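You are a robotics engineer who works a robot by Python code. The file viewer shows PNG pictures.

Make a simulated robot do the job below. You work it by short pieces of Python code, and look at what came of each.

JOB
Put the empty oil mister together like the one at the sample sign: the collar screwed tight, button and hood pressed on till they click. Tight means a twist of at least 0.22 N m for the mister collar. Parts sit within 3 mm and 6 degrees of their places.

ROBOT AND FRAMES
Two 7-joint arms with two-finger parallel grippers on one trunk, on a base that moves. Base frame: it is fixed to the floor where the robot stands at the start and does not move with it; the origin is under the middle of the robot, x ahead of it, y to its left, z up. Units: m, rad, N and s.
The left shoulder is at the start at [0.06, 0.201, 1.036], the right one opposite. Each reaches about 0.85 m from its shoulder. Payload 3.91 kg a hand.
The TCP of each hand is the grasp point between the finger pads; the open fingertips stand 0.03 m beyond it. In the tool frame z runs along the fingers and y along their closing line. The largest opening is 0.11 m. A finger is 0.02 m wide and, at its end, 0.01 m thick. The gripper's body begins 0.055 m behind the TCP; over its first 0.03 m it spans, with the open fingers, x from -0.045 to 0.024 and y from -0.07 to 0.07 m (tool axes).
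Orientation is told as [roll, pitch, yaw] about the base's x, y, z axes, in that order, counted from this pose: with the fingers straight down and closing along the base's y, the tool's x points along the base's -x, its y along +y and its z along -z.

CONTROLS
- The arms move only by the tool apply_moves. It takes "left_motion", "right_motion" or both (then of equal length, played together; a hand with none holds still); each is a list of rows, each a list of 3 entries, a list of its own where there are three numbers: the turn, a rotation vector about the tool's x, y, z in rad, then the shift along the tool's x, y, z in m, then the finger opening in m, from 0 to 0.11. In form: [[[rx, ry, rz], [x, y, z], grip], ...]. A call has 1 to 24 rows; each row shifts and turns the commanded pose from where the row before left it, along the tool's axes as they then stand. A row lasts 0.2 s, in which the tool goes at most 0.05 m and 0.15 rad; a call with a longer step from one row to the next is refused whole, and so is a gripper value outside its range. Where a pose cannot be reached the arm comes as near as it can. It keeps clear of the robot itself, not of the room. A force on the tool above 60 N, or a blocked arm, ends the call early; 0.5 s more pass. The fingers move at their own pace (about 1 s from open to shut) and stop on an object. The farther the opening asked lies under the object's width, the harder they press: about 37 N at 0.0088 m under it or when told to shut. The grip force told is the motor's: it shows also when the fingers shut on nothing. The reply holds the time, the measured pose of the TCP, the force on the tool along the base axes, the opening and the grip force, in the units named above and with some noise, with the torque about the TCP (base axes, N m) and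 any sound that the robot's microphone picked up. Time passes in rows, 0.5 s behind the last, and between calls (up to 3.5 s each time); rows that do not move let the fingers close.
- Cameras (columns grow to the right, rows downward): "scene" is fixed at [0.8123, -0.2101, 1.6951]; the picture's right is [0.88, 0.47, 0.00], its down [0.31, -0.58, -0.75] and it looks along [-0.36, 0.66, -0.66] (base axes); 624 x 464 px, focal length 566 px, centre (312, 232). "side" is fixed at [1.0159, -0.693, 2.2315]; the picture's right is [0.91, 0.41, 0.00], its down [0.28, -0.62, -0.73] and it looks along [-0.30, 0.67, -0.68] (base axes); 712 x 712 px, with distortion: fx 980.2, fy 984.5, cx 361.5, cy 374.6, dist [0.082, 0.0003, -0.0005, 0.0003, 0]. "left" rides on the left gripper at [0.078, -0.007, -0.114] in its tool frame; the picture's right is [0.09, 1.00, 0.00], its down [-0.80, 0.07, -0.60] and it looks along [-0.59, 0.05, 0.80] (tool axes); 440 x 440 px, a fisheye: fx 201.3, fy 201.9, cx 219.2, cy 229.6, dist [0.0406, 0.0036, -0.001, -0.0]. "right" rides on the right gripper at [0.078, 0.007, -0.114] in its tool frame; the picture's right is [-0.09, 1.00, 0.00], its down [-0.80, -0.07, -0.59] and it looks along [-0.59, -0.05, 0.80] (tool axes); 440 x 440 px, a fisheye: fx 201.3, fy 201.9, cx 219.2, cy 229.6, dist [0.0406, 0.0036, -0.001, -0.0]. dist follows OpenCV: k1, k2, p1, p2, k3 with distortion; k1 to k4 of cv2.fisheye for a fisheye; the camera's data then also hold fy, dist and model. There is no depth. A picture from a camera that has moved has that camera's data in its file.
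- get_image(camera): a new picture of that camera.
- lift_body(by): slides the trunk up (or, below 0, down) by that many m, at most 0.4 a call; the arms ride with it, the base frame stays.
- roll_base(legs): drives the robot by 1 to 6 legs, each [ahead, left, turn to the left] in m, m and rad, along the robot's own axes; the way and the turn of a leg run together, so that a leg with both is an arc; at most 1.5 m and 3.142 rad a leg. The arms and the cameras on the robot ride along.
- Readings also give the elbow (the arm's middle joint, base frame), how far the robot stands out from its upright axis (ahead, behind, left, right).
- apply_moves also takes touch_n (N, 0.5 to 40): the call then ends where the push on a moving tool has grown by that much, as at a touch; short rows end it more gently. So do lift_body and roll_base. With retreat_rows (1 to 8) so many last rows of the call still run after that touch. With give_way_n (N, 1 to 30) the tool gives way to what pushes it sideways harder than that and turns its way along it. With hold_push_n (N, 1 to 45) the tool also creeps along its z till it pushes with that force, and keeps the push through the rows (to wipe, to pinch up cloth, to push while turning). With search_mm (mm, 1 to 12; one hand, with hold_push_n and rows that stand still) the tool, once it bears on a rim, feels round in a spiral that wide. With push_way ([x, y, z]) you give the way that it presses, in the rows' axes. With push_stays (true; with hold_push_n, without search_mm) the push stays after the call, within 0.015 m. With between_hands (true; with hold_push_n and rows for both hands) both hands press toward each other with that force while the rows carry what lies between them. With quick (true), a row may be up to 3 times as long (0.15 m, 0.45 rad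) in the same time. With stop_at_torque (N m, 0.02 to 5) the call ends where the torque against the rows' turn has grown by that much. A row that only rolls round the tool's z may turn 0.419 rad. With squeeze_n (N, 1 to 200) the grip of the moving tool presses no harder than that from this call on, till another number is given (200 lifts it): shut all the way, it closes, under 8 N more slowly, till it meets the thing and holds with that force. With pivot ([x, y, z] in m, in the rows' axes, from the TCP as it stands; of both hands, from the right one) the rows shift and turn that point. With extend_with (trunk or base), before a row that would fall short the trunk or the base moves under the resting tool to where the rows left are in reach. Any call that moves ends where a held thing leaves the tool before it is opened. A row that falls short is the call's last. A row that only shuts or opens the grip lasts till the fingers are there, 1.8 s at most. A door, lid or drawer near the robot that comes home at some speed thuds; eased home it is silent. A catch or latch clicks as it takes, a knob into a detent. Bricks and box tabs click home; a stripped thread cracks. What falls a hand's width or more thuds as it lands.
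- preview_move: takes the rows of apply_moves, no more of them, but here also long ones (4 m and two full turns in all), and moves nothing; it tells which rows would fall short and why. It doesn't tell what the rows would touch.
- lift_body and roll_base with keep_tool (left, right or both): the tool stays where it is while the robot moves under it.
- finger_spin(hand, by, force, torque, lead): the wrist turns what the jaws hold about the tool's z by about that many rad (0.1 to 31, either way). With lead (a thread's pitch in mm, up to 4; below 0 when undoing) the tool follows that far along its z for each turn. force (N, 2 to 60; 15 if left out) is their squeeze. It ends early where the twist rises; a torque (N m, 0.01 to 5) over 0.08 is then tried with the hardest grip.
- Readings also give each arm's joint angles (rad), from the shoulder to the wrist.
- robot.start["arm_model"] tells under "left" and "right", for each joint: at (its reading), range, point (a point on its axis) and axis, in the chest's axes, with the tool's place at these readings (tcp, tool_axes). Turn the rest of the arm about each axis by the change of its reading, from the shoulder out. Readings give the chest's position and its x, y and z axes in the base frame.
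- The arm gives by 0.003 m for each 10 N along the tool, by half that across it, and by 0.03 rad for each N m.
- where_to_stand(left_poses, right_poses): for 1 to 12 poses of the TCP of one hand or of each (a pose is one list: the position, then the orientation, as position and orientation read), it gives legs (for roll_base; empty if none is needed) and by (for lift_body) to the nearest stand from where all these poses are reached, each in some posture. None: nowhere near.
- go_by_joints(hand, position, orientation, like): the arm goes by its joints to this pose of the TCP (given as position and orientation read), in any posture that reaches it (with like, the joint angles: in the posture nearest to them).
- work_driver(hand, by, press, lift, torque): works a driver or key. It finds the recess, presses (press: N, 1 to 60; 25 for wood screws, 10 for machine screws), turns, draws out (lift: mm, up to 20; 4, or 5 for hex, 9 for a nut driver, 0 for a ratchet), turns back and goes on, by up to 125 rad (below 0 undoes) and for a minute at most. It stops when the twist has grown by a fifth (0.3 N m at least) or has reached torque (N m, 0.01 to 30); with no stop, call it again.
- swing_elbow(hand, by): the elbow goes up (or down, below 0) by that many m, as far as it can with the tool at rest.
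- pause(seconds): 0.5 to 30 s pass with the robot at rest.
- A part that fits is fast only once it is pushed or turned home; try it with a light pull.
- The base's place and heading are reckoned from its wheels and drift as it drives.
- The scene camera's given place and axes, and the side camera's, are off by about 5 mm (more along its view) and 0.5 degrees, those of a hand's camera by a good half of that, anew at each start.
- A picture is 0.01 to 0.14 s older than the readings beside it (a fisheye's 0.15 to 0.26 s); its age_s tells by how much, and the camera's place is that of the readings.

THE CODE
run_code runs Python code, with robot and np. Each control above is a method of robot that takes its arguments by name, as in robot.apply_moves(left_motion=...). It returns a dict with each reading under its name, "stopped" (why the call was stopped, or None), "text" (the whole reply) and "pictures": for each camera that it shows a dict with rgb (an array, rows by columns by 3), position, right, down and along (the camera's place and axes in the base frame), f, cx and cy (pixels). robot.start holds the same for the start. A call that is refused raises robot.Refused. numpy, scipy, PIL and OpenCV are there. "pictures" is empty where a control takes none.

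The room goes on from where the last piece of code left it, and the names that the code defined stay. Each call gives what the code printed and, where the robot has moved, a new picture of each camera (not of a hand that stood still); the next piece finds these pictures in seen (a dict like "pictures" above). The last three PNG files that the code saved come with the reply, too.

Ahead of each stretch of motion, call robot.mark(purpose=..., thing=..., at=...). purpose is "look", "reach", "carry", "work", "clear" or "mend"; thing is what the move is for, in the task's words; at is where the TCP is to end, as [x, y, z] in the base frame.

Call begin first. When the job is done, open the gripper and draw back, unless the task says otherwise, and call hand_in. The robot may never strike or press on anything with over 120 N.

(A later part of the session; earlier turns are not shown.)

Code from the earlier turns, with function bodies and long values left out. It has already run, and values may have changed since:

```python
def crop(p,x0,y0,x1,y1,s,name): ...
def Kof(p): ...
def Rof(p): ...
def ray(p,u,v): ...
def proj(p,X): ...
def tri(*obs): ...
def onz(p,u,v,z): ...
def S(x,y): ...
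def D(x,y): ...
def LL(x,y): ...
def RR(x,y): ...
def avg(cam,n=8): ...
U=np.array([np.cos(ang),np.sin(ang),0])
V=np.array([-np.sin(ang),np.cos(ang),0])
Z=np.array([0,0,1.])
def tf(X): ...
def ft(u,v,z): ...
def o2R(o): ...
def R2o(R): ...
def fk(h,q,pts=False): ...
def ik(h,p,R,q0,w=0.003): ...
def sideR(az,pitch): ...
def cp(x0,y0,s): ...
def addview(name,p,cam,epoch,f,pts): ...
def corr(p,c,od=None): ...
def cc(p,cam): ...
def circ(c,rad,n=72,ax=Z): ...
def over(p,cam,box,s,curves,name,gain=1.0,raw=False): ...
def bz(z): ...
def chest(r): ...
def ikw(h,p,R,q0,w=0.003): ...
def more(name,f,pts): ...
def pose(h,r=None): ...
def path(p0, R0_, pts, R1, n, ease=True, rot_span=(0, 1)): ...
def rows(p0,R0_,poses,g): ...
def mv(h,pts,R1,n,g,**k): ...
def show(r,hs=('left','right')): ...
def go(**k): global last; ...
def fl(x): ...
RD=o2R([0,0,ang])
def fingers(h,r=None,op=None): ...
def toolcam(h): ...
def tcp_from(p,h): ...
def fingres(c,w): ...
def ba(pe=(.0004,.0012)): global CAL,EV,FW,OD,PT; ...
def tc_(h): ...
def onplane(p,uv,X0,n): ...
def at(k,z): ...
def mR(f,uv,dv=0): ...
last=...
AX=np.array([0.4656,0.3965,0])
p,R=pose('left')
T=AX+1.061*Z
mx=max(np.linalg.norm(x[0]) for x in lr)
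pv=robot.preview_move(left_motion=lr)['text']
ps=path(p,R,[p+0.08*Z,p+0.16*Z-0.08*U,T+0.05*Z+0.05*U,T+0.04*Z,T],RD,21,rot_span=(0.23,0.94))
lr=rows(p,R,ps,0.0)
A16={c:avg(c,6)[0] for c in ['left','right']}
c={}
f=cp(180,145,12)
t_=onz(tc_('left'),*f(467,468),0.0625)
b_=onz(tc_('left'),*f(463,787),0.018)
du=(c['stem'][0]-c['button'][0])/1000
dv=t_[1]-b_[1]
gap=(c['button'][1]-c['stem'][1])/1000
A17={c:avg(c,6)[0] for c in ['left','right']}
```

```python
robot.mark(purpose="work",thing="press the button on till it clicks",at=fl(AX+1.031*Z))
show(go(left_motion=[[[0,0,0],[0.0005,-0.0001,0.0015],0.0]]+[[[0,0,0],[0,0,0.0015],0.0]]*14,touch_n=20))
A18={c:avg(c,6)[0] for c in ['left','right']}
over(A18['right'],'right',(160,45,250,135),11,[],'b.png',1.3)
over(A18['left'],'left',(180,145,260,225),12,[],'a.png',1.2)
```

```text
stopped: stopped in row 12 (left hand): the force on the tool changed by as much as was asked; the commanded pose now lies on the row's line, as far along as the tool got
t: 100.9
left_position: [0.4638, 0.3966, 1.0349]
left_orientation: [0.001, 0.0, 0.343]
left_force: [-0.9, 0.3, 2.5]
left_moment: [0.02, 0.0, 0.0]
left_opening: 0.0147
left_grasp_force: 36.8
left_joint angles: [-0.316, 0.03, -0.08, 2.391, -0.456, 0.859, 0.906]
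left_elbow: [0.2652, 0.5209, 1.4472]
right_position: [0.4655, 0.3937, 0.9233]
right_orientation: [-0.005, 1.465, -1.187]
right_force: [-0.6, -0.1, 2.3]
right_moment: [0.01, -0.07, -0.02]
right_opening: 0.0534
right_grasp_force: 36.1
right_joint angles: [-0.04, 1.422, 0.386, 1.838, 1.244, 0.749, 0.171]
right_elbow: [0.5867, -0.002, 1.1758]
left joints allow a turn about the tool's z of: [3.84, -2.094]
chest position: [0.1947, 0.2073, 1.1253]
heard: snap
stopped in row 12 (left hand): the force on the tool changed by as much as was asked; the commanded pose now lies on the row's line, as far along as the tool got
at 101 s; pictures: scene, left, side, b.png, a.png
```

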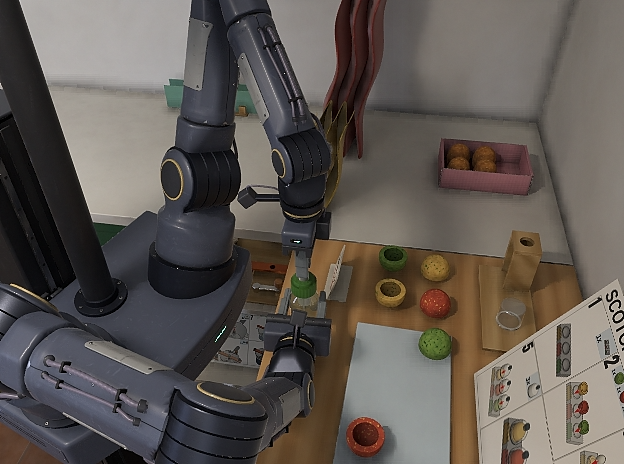

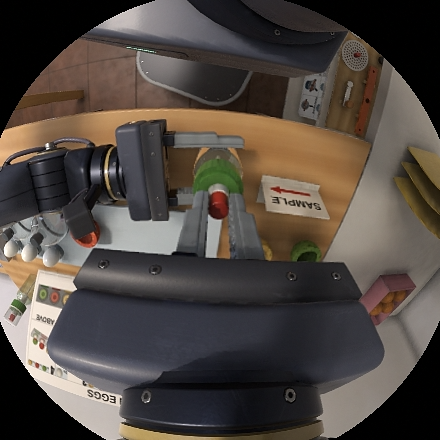

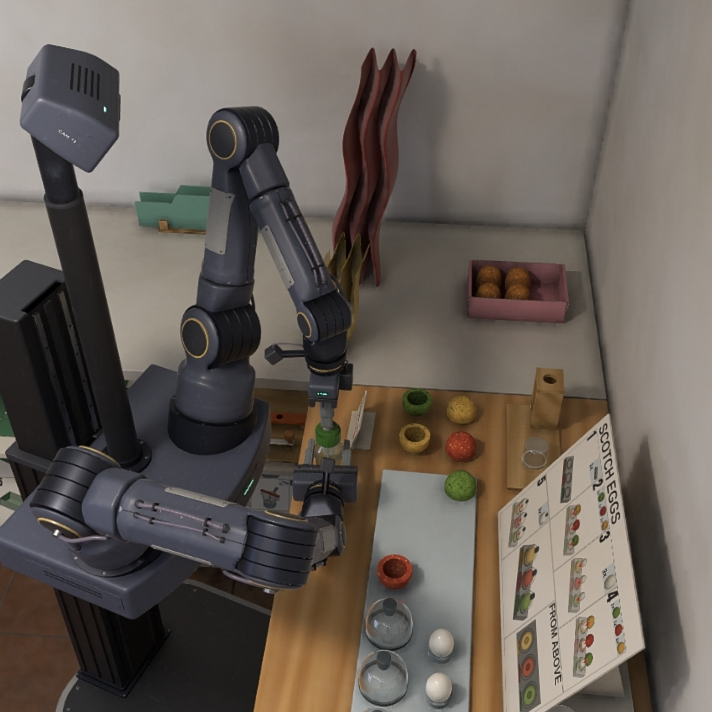

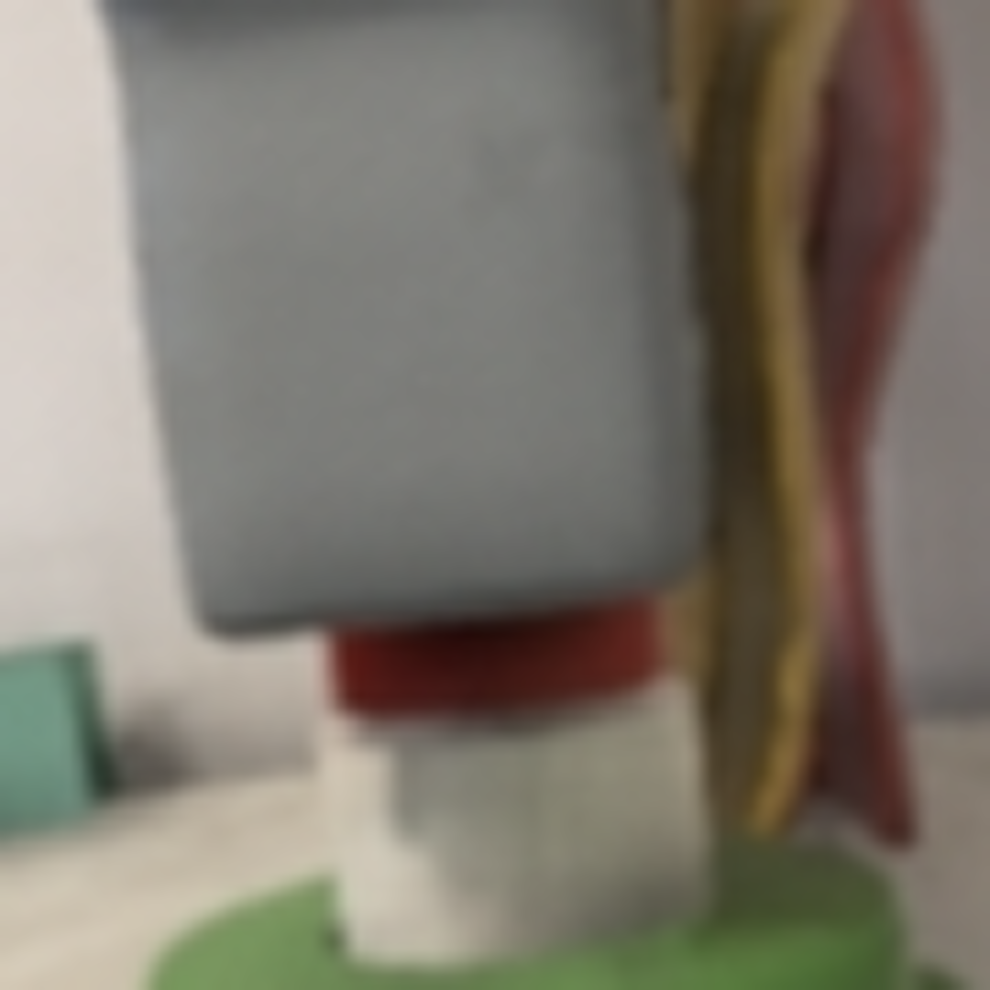

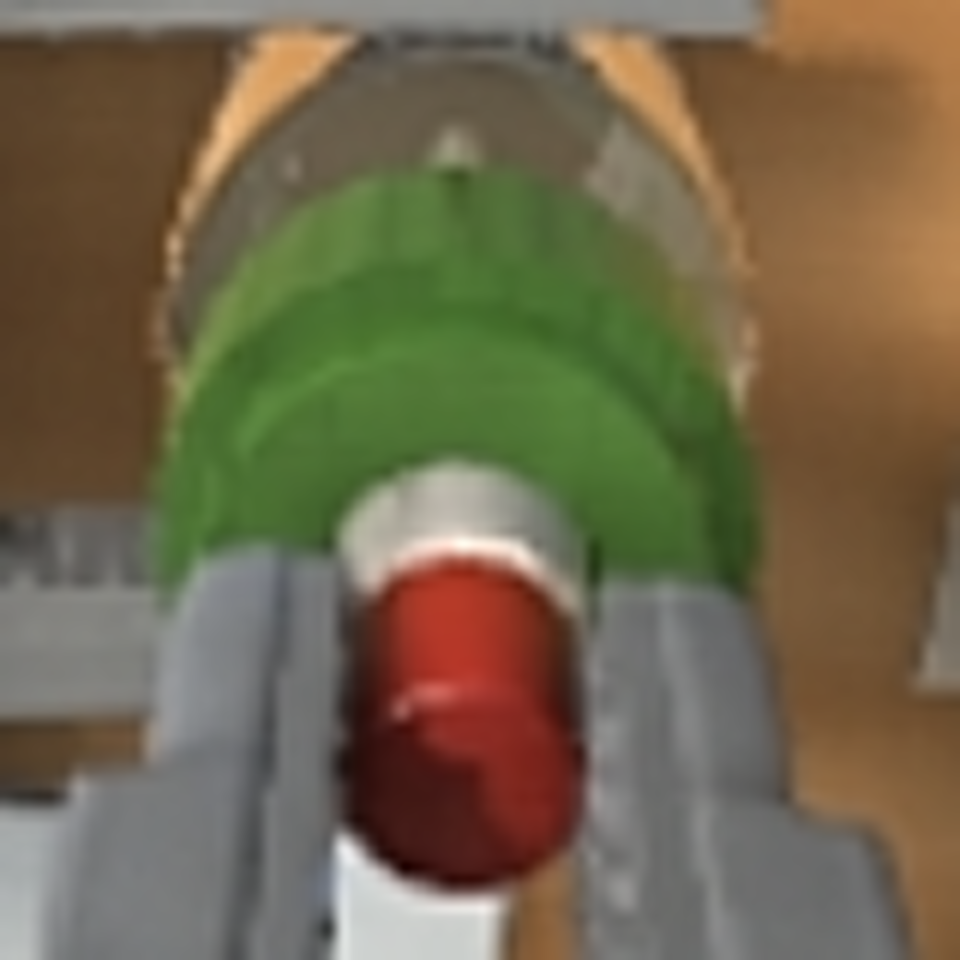

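```python
robot.mark(purpose="work",thing="try the button with a light pull",at=fl(AX+1.036*Z))
show(go(left_motion=[[[0,0,0],[0,0,-0.0012],0.0]]*2+[[[0,0,0],[0,0,0],0.0]]*3))
A19={c:avg(c,6)[0] for c in ['right']}
over(A19['right'],'right',(160,45,250,135),8,[],'b.png',1.3)
```

```text
stopped: None
t: 102.0
left_position: [0.4637, 0.3968, 1.035]
left_orientation: [-0.001, 0.0, 0.343]
left_force: [0.0, -0.6, -4.3]
left_mean force: [0.75, -0.4, -4.47]
left_moment: [-0.03, -0.05, 0.0]
left_opening: 0.0147
left_grasp_force: 37.3
left_joint angles: [-0.316, 0.028, -0.08, 2.393, -0.456, 0.859, 0.906]
left_elbow: [0.2652, 0.5209, 1.4472]
right_position: [0.4654, 0.3938, 0.9234]
right_orientation: [-0.008, 1.467, -1.191]
right_force: [-1.3, -0.2, 2.6]
right_mean force: [-0.64, 0.11, 2.65]
right_moment: [-0.01, -0.05, -0.01]
right_opening: 0.0534
right_grasp_force: 36.4
right_joint angles: [-0.04, 1.422, 0.387, 1.838, 1.246, 0.749, 0.169]
right_elbow: [0.5867, -0.002, 1.1758]
left joints allow a turn about the tool's z of: [3.84, -2.094]
chest position: [0.1951, 0.2075, 1.1254]
at 102 s; pictures: scene, side, b.png
```

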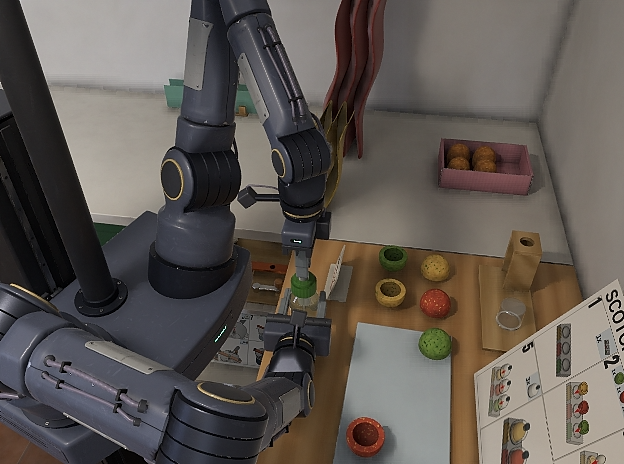

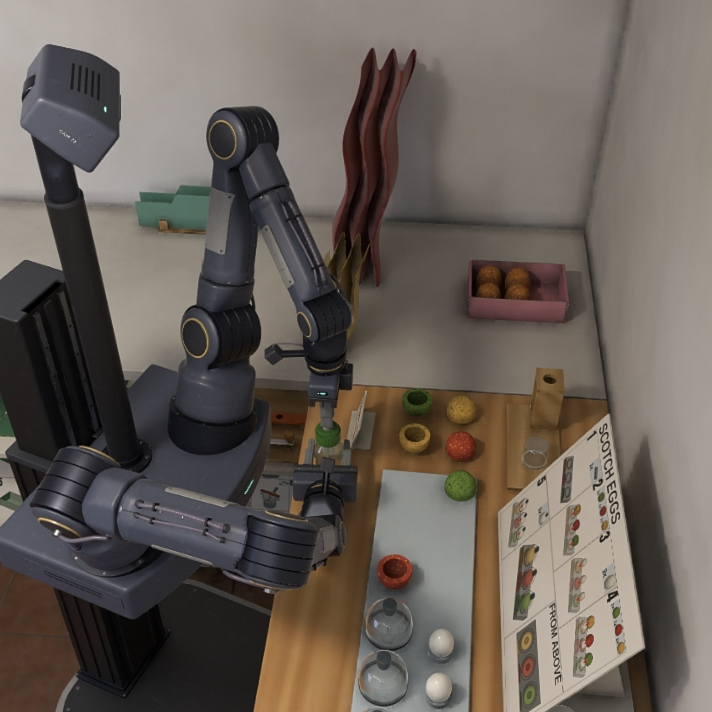

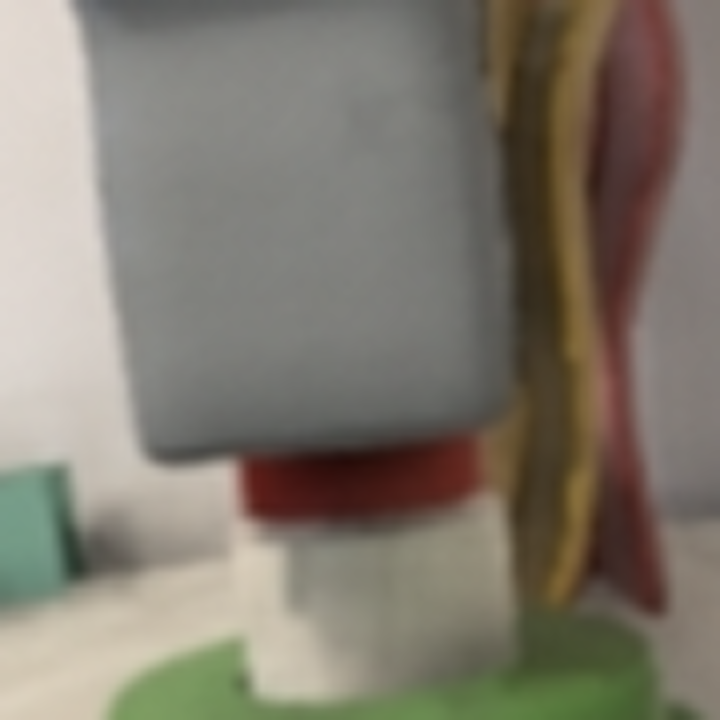

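```python
HO=np.array([0.8009,0.5836,0])
p,R=pose('left')
ps=[(p,R),(p+0.006*Z,R)]+path(p+0.006*Z,R,[p+0.10*Z,p+0.06*Z+0.05*U,HO+1.06*Z-0.04*U,HO+1.02*Z,HO+0.955*Z],RD,15)
lr=rows(p,R,ps,[0.03,0.04]+[0.064]*15)
pv=robot.preview_move(left_motion=lr)['text']; print(pv)
if 'every row' in pv:
    robot.mark(purpose="reach",thing="hood",at=fl(HO+0.917*Z))
    show(go(left_motion=lr),('left',))
    A20={c:avg(c,4)[0] for c in ['left','right']}
    cur=[circ(HO+0.868*Z,0.0235,30),circ(HO+0.909*Z,0.0225,30)]
    over(A20['left'],'left',(165,135,275,245),9,cur,'a.png',1.3)
    over(A20['right'],'right',(140,50,280,220),6,[],'b.png',1.3)
    print(tcp_from(A20['left'],'left')[0])
```

```text
every row is in reach
stopped: None
t: 107.5
left_position: [0.8009, 0.5853, 0.9562]
left_orientation: [-0.001, 0.0, 0.343]
left_force: [-0.1, -0.5, -0.1]
left_moment: [0.03, 0.01, -0.02]
left_opening: 0.064
left_grasp_force: 0.1
left_joint angles: [0.19, 0.939, -0.185, 0.984, -0.206, 1.129, 0.131]
left_elbow: [0.5186, 0.5262, 1.2958]
left joints allow a turn about the tool's z of: [3.316, -3.316]
chest position: [0.1959, 0.2063, 1.1255]
[0.8012 0.5833 0.9556]
at 108 s; pictures: scene, left, side, a.png, b.png
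```

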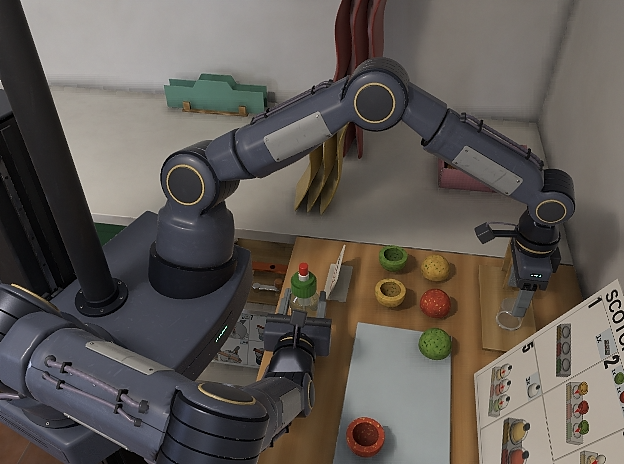

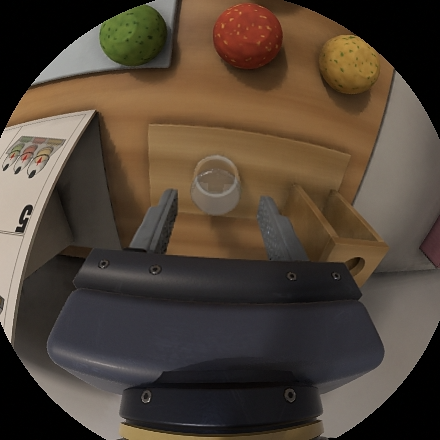

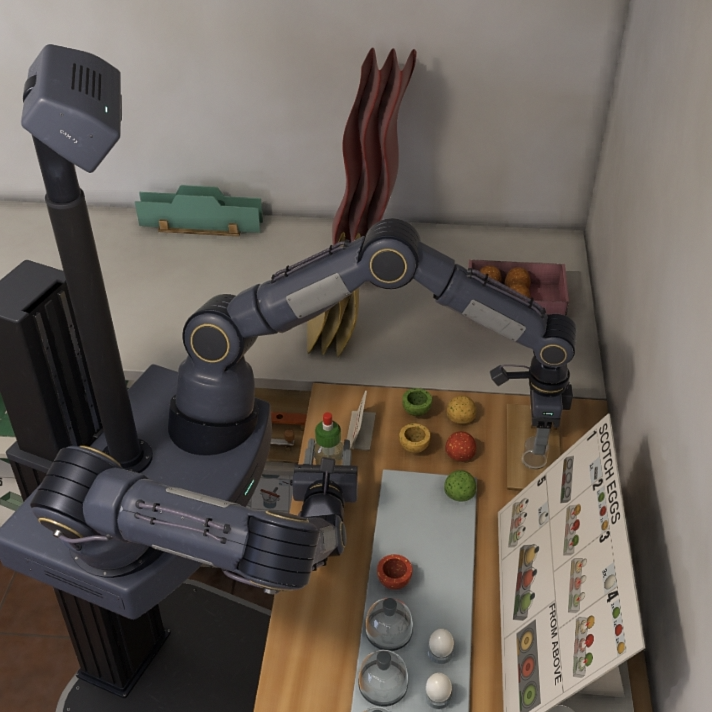

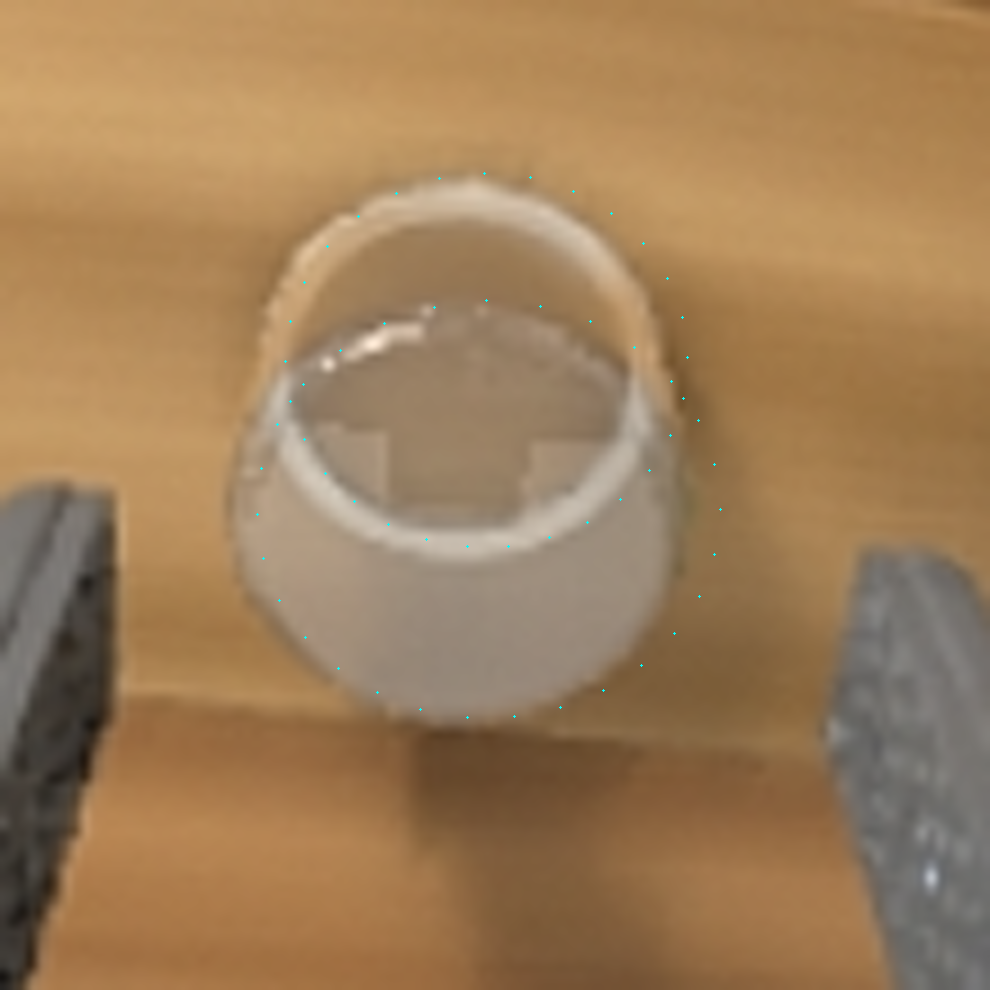

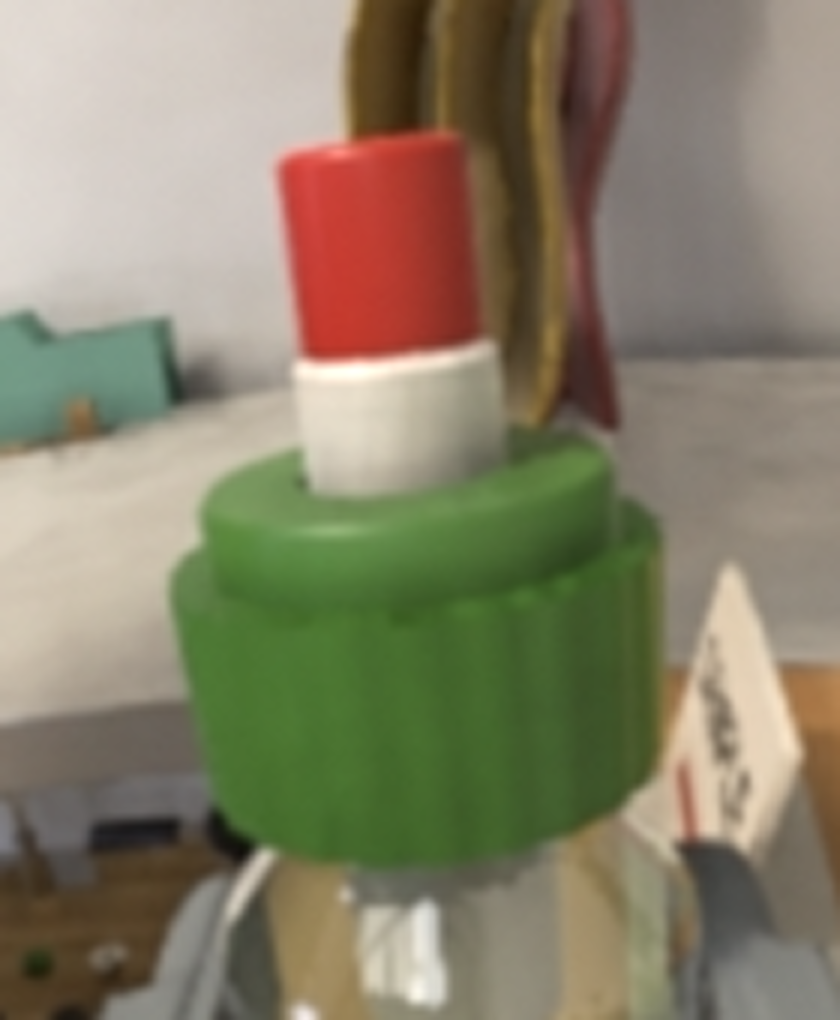

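```python
f=cp(165,135,9)
o1=onz(tc_('left'),*f(457,510),0.046); o2=onz(tc_('left'),*f(463,368),0.086); print(o1,o2); o=(o1+o2)/2
p,R=pose('left'); q=p+R[:,0]*o[0]+R[:,1]*o[1]
go(left_motion=mv('left',[q-0.010*Z,q-0.038*Z],None,5,0.056)); show(last,('left',))
if last['stopped'] is None and np.linalg.norm(last['left_force'])<4:
    go(left_motion=[[[0,0,0],[0,0,0],0.0]],squeeze_n=30); show(last,('left',))
    if 0.038<last['left_opening']<0.048:
        p,R=pose('left'); T=AX+1.045*Z
        # hood's rim is about 0.048 under the TCP; pass well over the button (top 1.018) and come down on it
        T=AX+1.073*Z
        lr=rows(p,R,path(p,R,[p+0.10*Z,p+0.18*Z-0.08*U,T+0.05*Z+0.05*U,T+0.04*Z,T],RD,17),0.0)
        pv=robot.preview_move(left_motion=lr)['text']; print(pv)
        if 'every row' in pv:
            robot.mark(purpose="carry",thing="hood onto the collar",at=fl(AX+1.027*Z))
            show(go(left_motion=lr),('left',))
A21={c:avg(c,6)[0] for c in ['left','right']}
over(A21['right'],'right',(140,20,270,190),7,[],'b.png',1.2)
over(A21['left'],'left',(170,135,270,245),10,[],'a.png',1.2)
print(tcp_from(A21['left'],'left')[0])
```

```text
[ 0.0014 -0.0027  0.046 ] [ 0.0006 -0.0022  0.086 ]
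stopped: None
t: 108.9
left_position: [0.8009, 0.5803, 0.9187]
left_orientation: [-0.001, 0.002, 0.343]
left_force: [0.4, -1.0, 0.9]
left_moment: [0.01, -0.01, 0.0]
left_opening: 0.0561
left_grasp_force: 0.1
left_joint angles: [0.204, 0.995, -0.185, 0.995, -0.204, 1.061, 0.138]
left_elbow: [0.5297, 0.5256, 1.2783]
left joints allow a turn about the tool's z of: [3.491, -3.316]
chest position: [0.196, 0.2064, 1.1255]
stopped: None
t: 109.8
left_position: [0.8009, 0.5798, 0.9185]
left_orientation: [0.001, -0.003, 0.343]
left_force: [0.4, 0.3, -0.2]
left_mean force: [-0.1, 0.0, 0.12]
left_moment: [0.02, -0.02, 0.03]
left_opening: 0.0441
left_grasp_force: 28.6
left_joint angles: [0.202, 0.993, -0.187, 1.002, -0.206, 1.052, 0.14]
left_elbow: [0.5319, 0.5246, 1.2789]
left joints allow a turn about the tool's z of: [3.491, -3.316]
chest position: [0.1959, 0.2063, 1.1255]
every row is in reach
stopped: None
t: 113.6
left_position: [0.464, 0.3978, 1.0744]
left_orientation: [-0.002, 0.002, 0.344]
left_force: [-0.8, 0.4, 0.1]
left_moment: [-0.02, 0.03, 0.0]
left_opening: 0.0441
left_grasp_force: 28.6
left_joint angles: [-0.347, -0.068, -0.056, 2.318, -0.396, 1.031, 0.866]
left_elbow: [0.2339, 0.5303, 1.4394]
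left joints allow a turn about the tool's z of: [3.84, -2.094]
chest position: [0.1945, 0.2081, 1.1262]
[0.465  0.3967 1.0727]
at 114 s; pictures: scene, left, side, b.png, a.png
```

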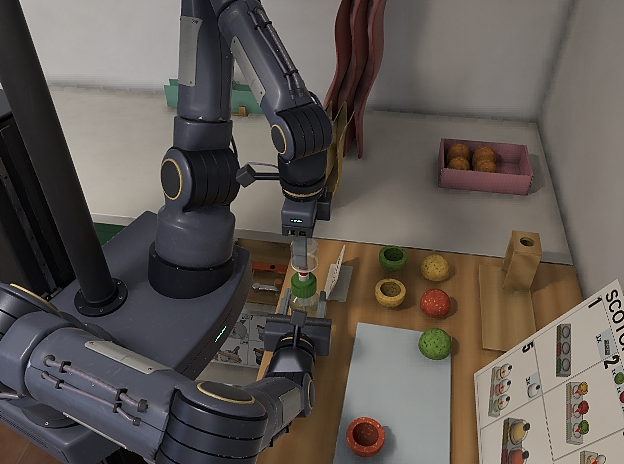

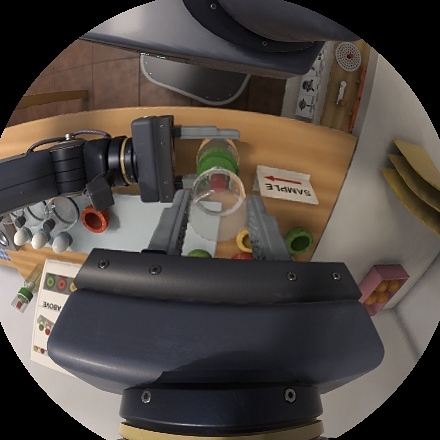

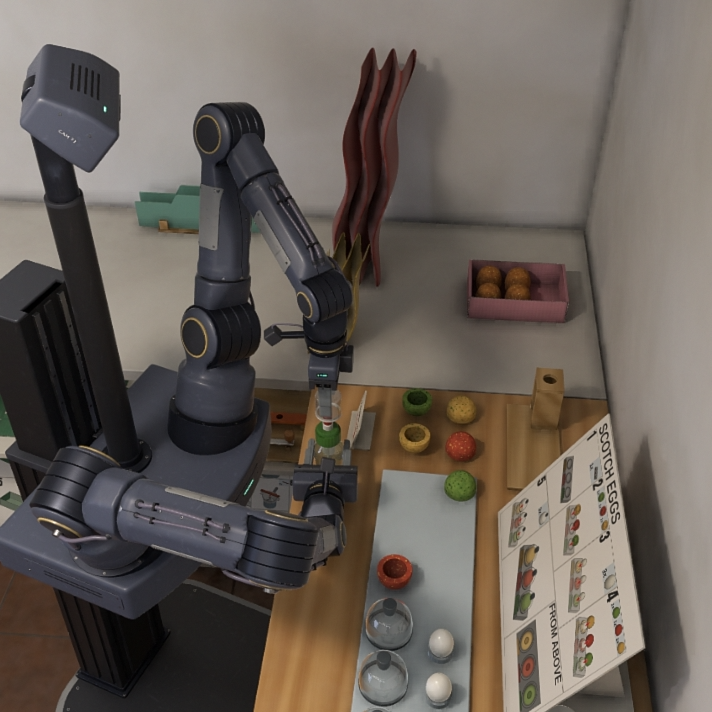

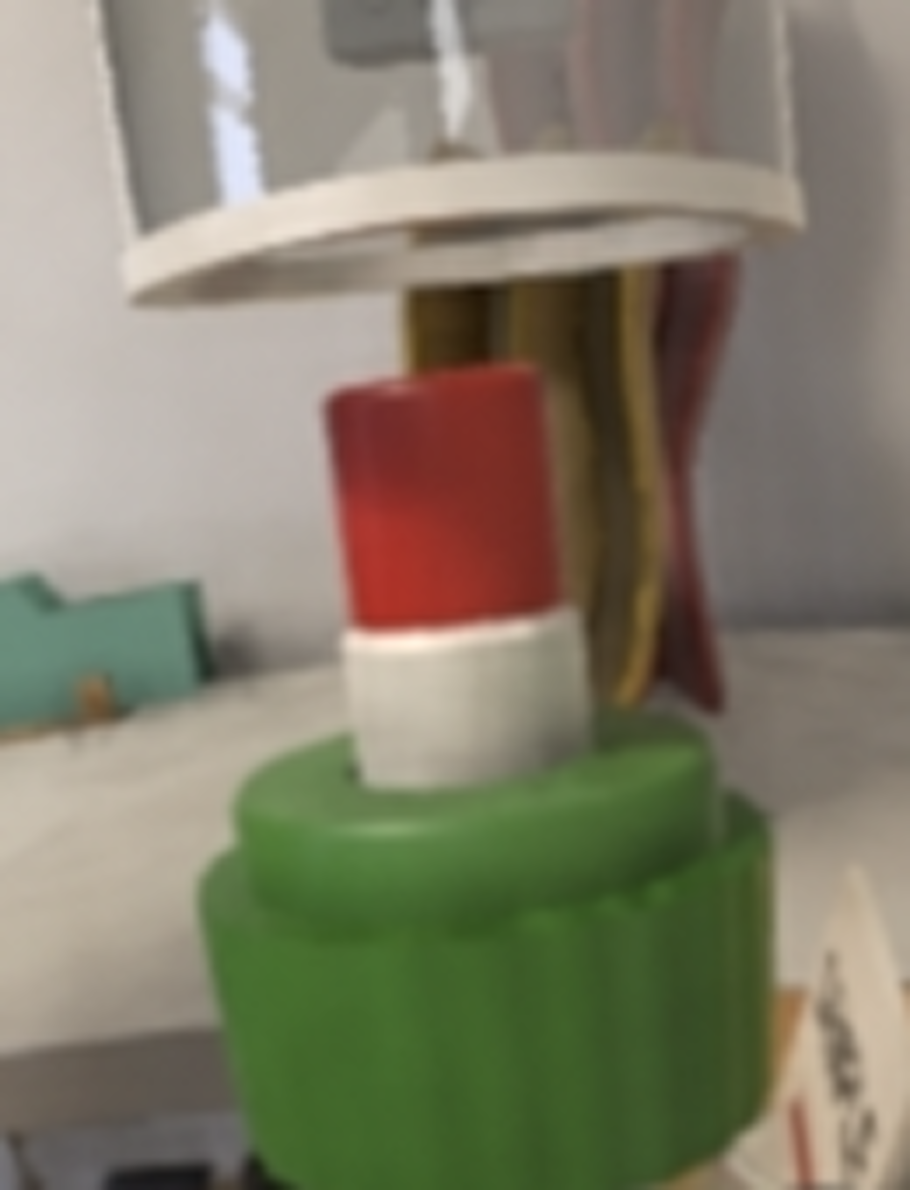

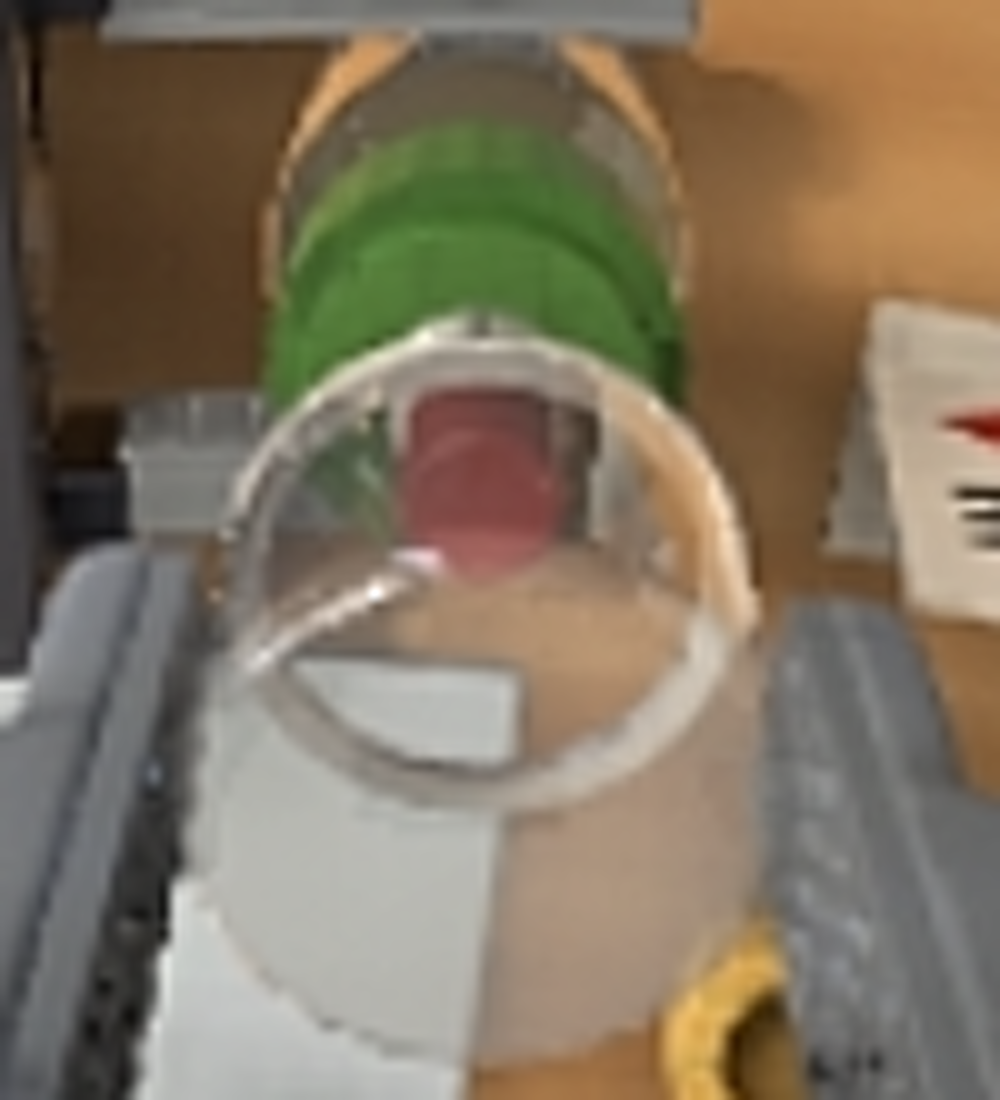

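```python
f=cp(140,20,7); c={}
for n,a,b in [('rim',(128,301),(806,225)),('wall',(90,10),(784,10)),('step',(233,812),(714,745)),('shoulder',(198,900),(772,830)),('button top',(323,396),(541,366))]:
    A_,B_=mR(f,a),mR(f,b); c[n]=(A_+B_)/2; print(n,'centre',c[n].round(2),'diff',(B_-A_).round(2))
f=cp(170,135,10); zt=1.0735
h_=onz(tc_('left'),*f(484,572),zt-c['rim'][1]/1000); t_=onz(tc_('left'),*f(477,380),zt-0.978); b_=onz(tc_('left'),*f(481,505),zt-1.017); print(h_,t_,b_)
dv=t_[1]-h_[1]; du=((c['step'][0]+c['shoulder'][0])/2-c['rim'][0])/1000-0.117*dv; gap=(c['rim'][1]-986)/1000; print(du,dv,gap)
p,R=pose('left'); q=p+du*U+dv*V
go(left_motion=mv('left',[q-0.008*Z,q-(gap-0.004)*Z],None,4,0.0)); show(last,('left',))
A22={c:avg(c,6)[0] for c in ['left','right']}
over(A22['right'],'right',(150,90,270,190),9,[],'b.png',1.2)
over(A22['left'],'left',(180,145,260,225),12,[],'a.png',1.2)
```

```text
rim centre [   3.54 1024.68] diff [47.08  0.44]
wall centre [   3.51 1043.5 ] diff [45.89 -5.24]
step centre [ -0.35 985.17] diff [37.75  0.77]
shoulder centre [ -0.24 978.09] diff [46.42  0.14]
button top centre [   0.09 1015.26] diff [15.34  0.3 ]
[-0.0003 -0.0003  0.0488] [ 0.0004 -0.0009  0.0955] [ 0.0028 -0.0008  0.0565]
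-0.0037567375976474224 -0.0006387611531510629 0.03867740529862499
stopped: None
t: 114.7
left_position: [0.4622, 0.3938, 1.0397]
left_orientation: [-0.002, 0.002, 0.344]
left_force: [0.6, 0.3, -0.1]
left_moment: [0.01, 0.03, 0.01]
left_opening: 0.0441
left_grasp_force: 28.8
left_joint angles: [-0.326, 0.007, -0.073, 2.389, -0.44, 0.885, 0.902]
left_elbow: [0.2551, 0.5228, 1.4431]
left joints allow a turn about the tool's z of: [3.84, -2.094]
chest position: [0.1946, 0.2081, 1.1262]
at 115 s; pictures: scene, left, side, b.png, a.png
```

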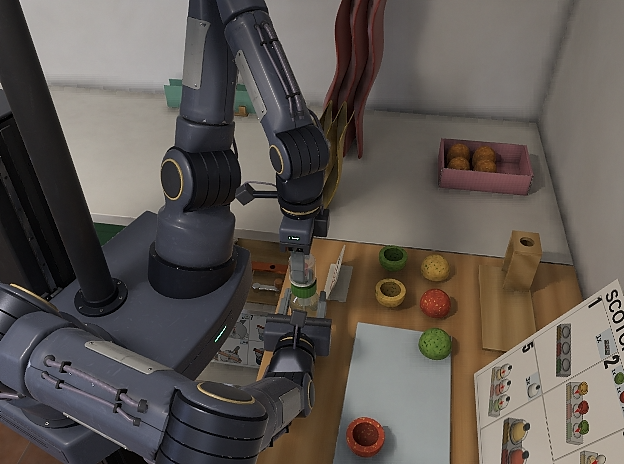

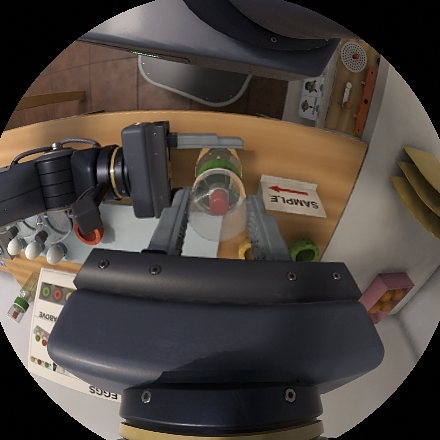

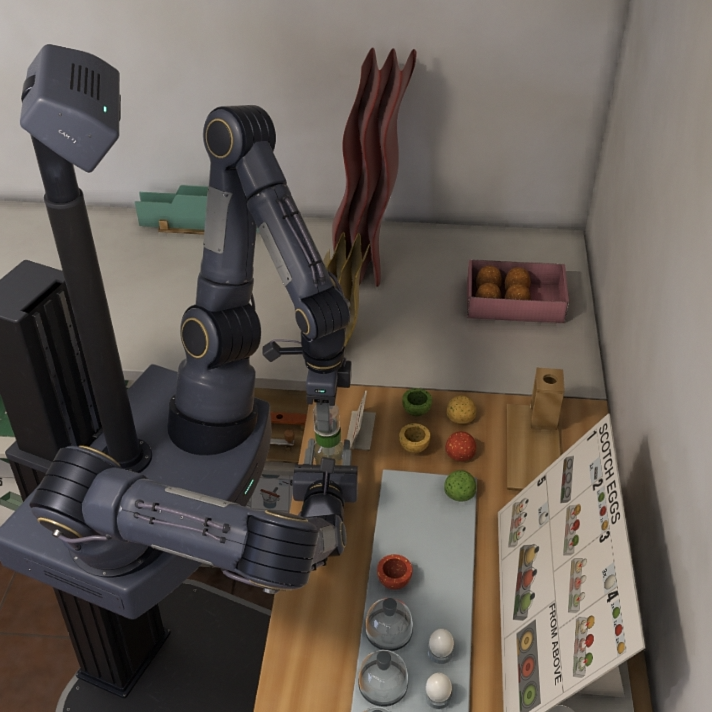

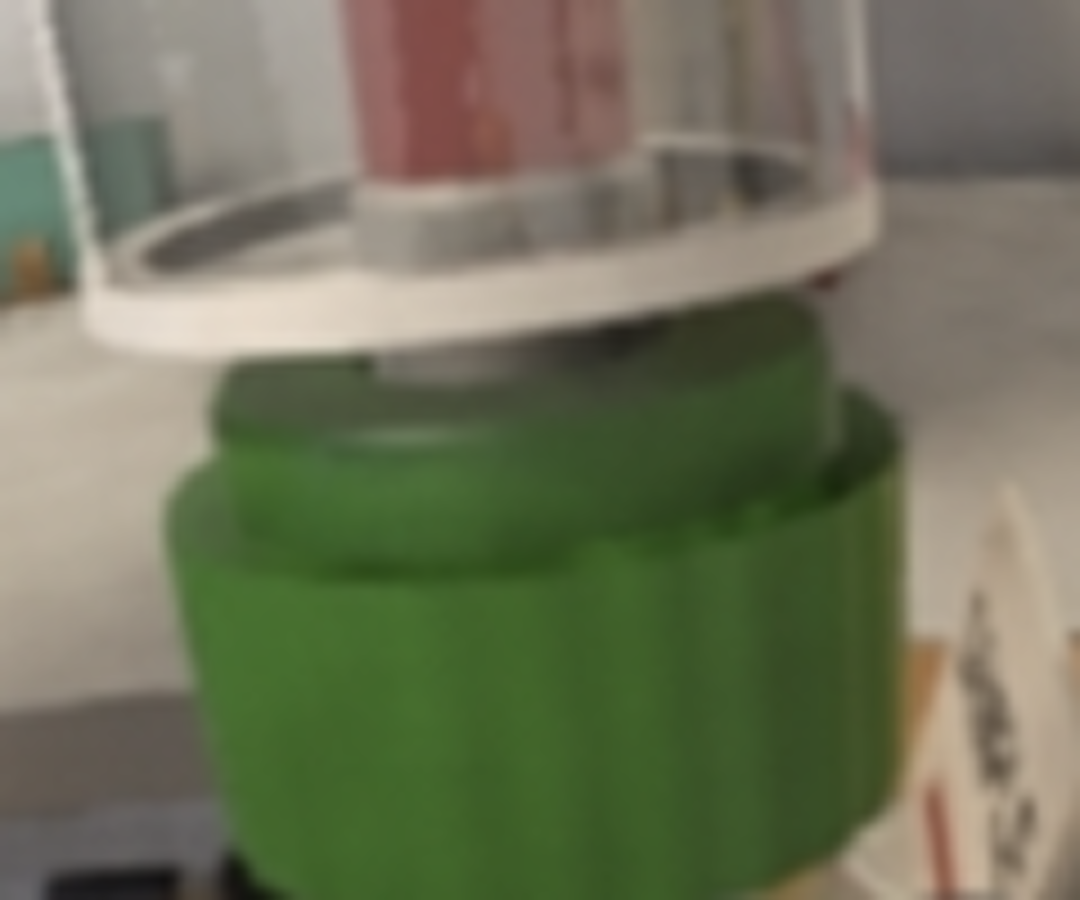

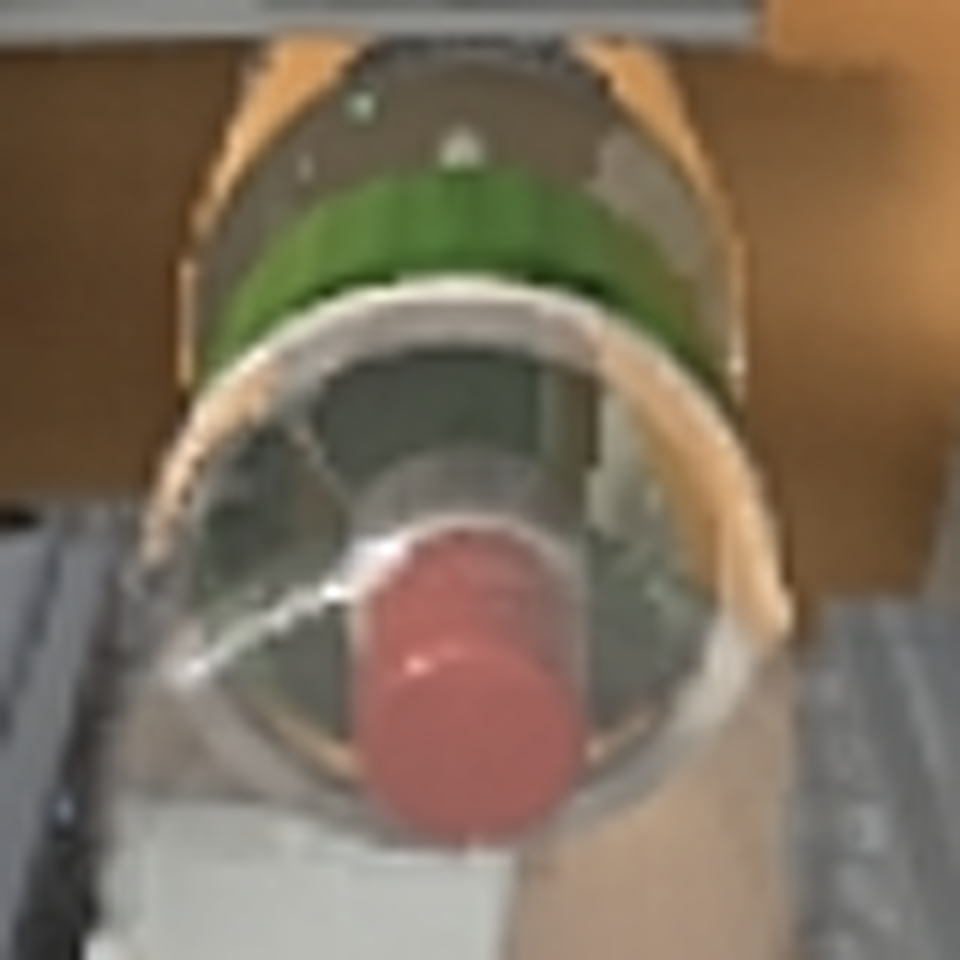

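```python
f=cp(150,90,9); c={}
for n,a,b in [('rim',(82,325),(884,228)),('step',(208,410),(830,335)),('shoulder',(165,520),(904,440))]:
    A_,B_=mR(f,a),mR(f,b); c[n]=(A_+B_)/2; print(n,'centre',c[n].round(2),'diff',(B_-A_).round(2))
du=((c['step'][0]+c['shoulder'][0])/2-c['rim'][0])/1000; print(du)
robot.mark(purpose="work",thing="press the hood on till it clicks",at=fl([0.463,0.395,1.026]))
show(go(left_motion=[[[0,0,0],[float(-du),0.0004,0.0015],0.0]]+[[[0,0,0],[0,0,0.0015],0.0]]*17,touch_n=24))
A23={c:avg(c,6)[0] for c in ['left','right']}
over(A23['right'],'right',(150,90,270,190),9,[],'b.png',1.2)
over(A23['left'],'left',(180,145,260,225),12,[],'a.png',1.2)
```

```text
rim centre [ -1.81 991.64] diff [47.93 -0.14]
step centre [ -0.33 985.08] diff [37.9   0.04]
shoulder centre [ -0.14 978.23] diff [46.38 -0.52]
0.0015784490715494144
stopped: stopped in row 12 (left hand): the force on the tool changed by as much as was asked; the commanded pose now lies on the row's line, as far along as the tool got
t: 117.7
left_position: [0.4631, 0.3971, 1.0324]
left_orientation: [-0.005, -0.001, 0.344]
left_force: [0.5, -2.0, -1.2]
left_moment: [-0.09, -0.05, 0.05]
left_opening: 0.0441
left_grasp_force: 28.4
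left_joint angles: [-0.311, 0.028, -0.084, 2.398, -0.454, 0.846, 0.899]
left_elbow: [0.2639, 0.5224, 1.4433]
right_position: [0.4657, 0.394, 0.9234]
right_orientation: [-0.036, 1.464, -1.218]
right_force: [0.1, 1.2, 3.1]
right_moment: [-0.11, 0.04, -0.05]
right_opening: 0.0534
right_grasp_force: 36.5
right_joint angles: [-0.042, 1.422, 0.387, 1.838, 1.246, 0.747, 0.175]
right_elbow: [0.5867, -0.002, 1.1758]
left joints allow a turn about the tool's z of: [3.84, -2.094]
chest position: [0.1945, 0.2079, 1.126]
heard: snap
stopped in row 12 (left hand): the force on the tool changed by as much as was asked; the commanded pose now lies on the row's line, as far along as the tool got
at 118 s; pictures: scene, left, side, b.png, a.png
```

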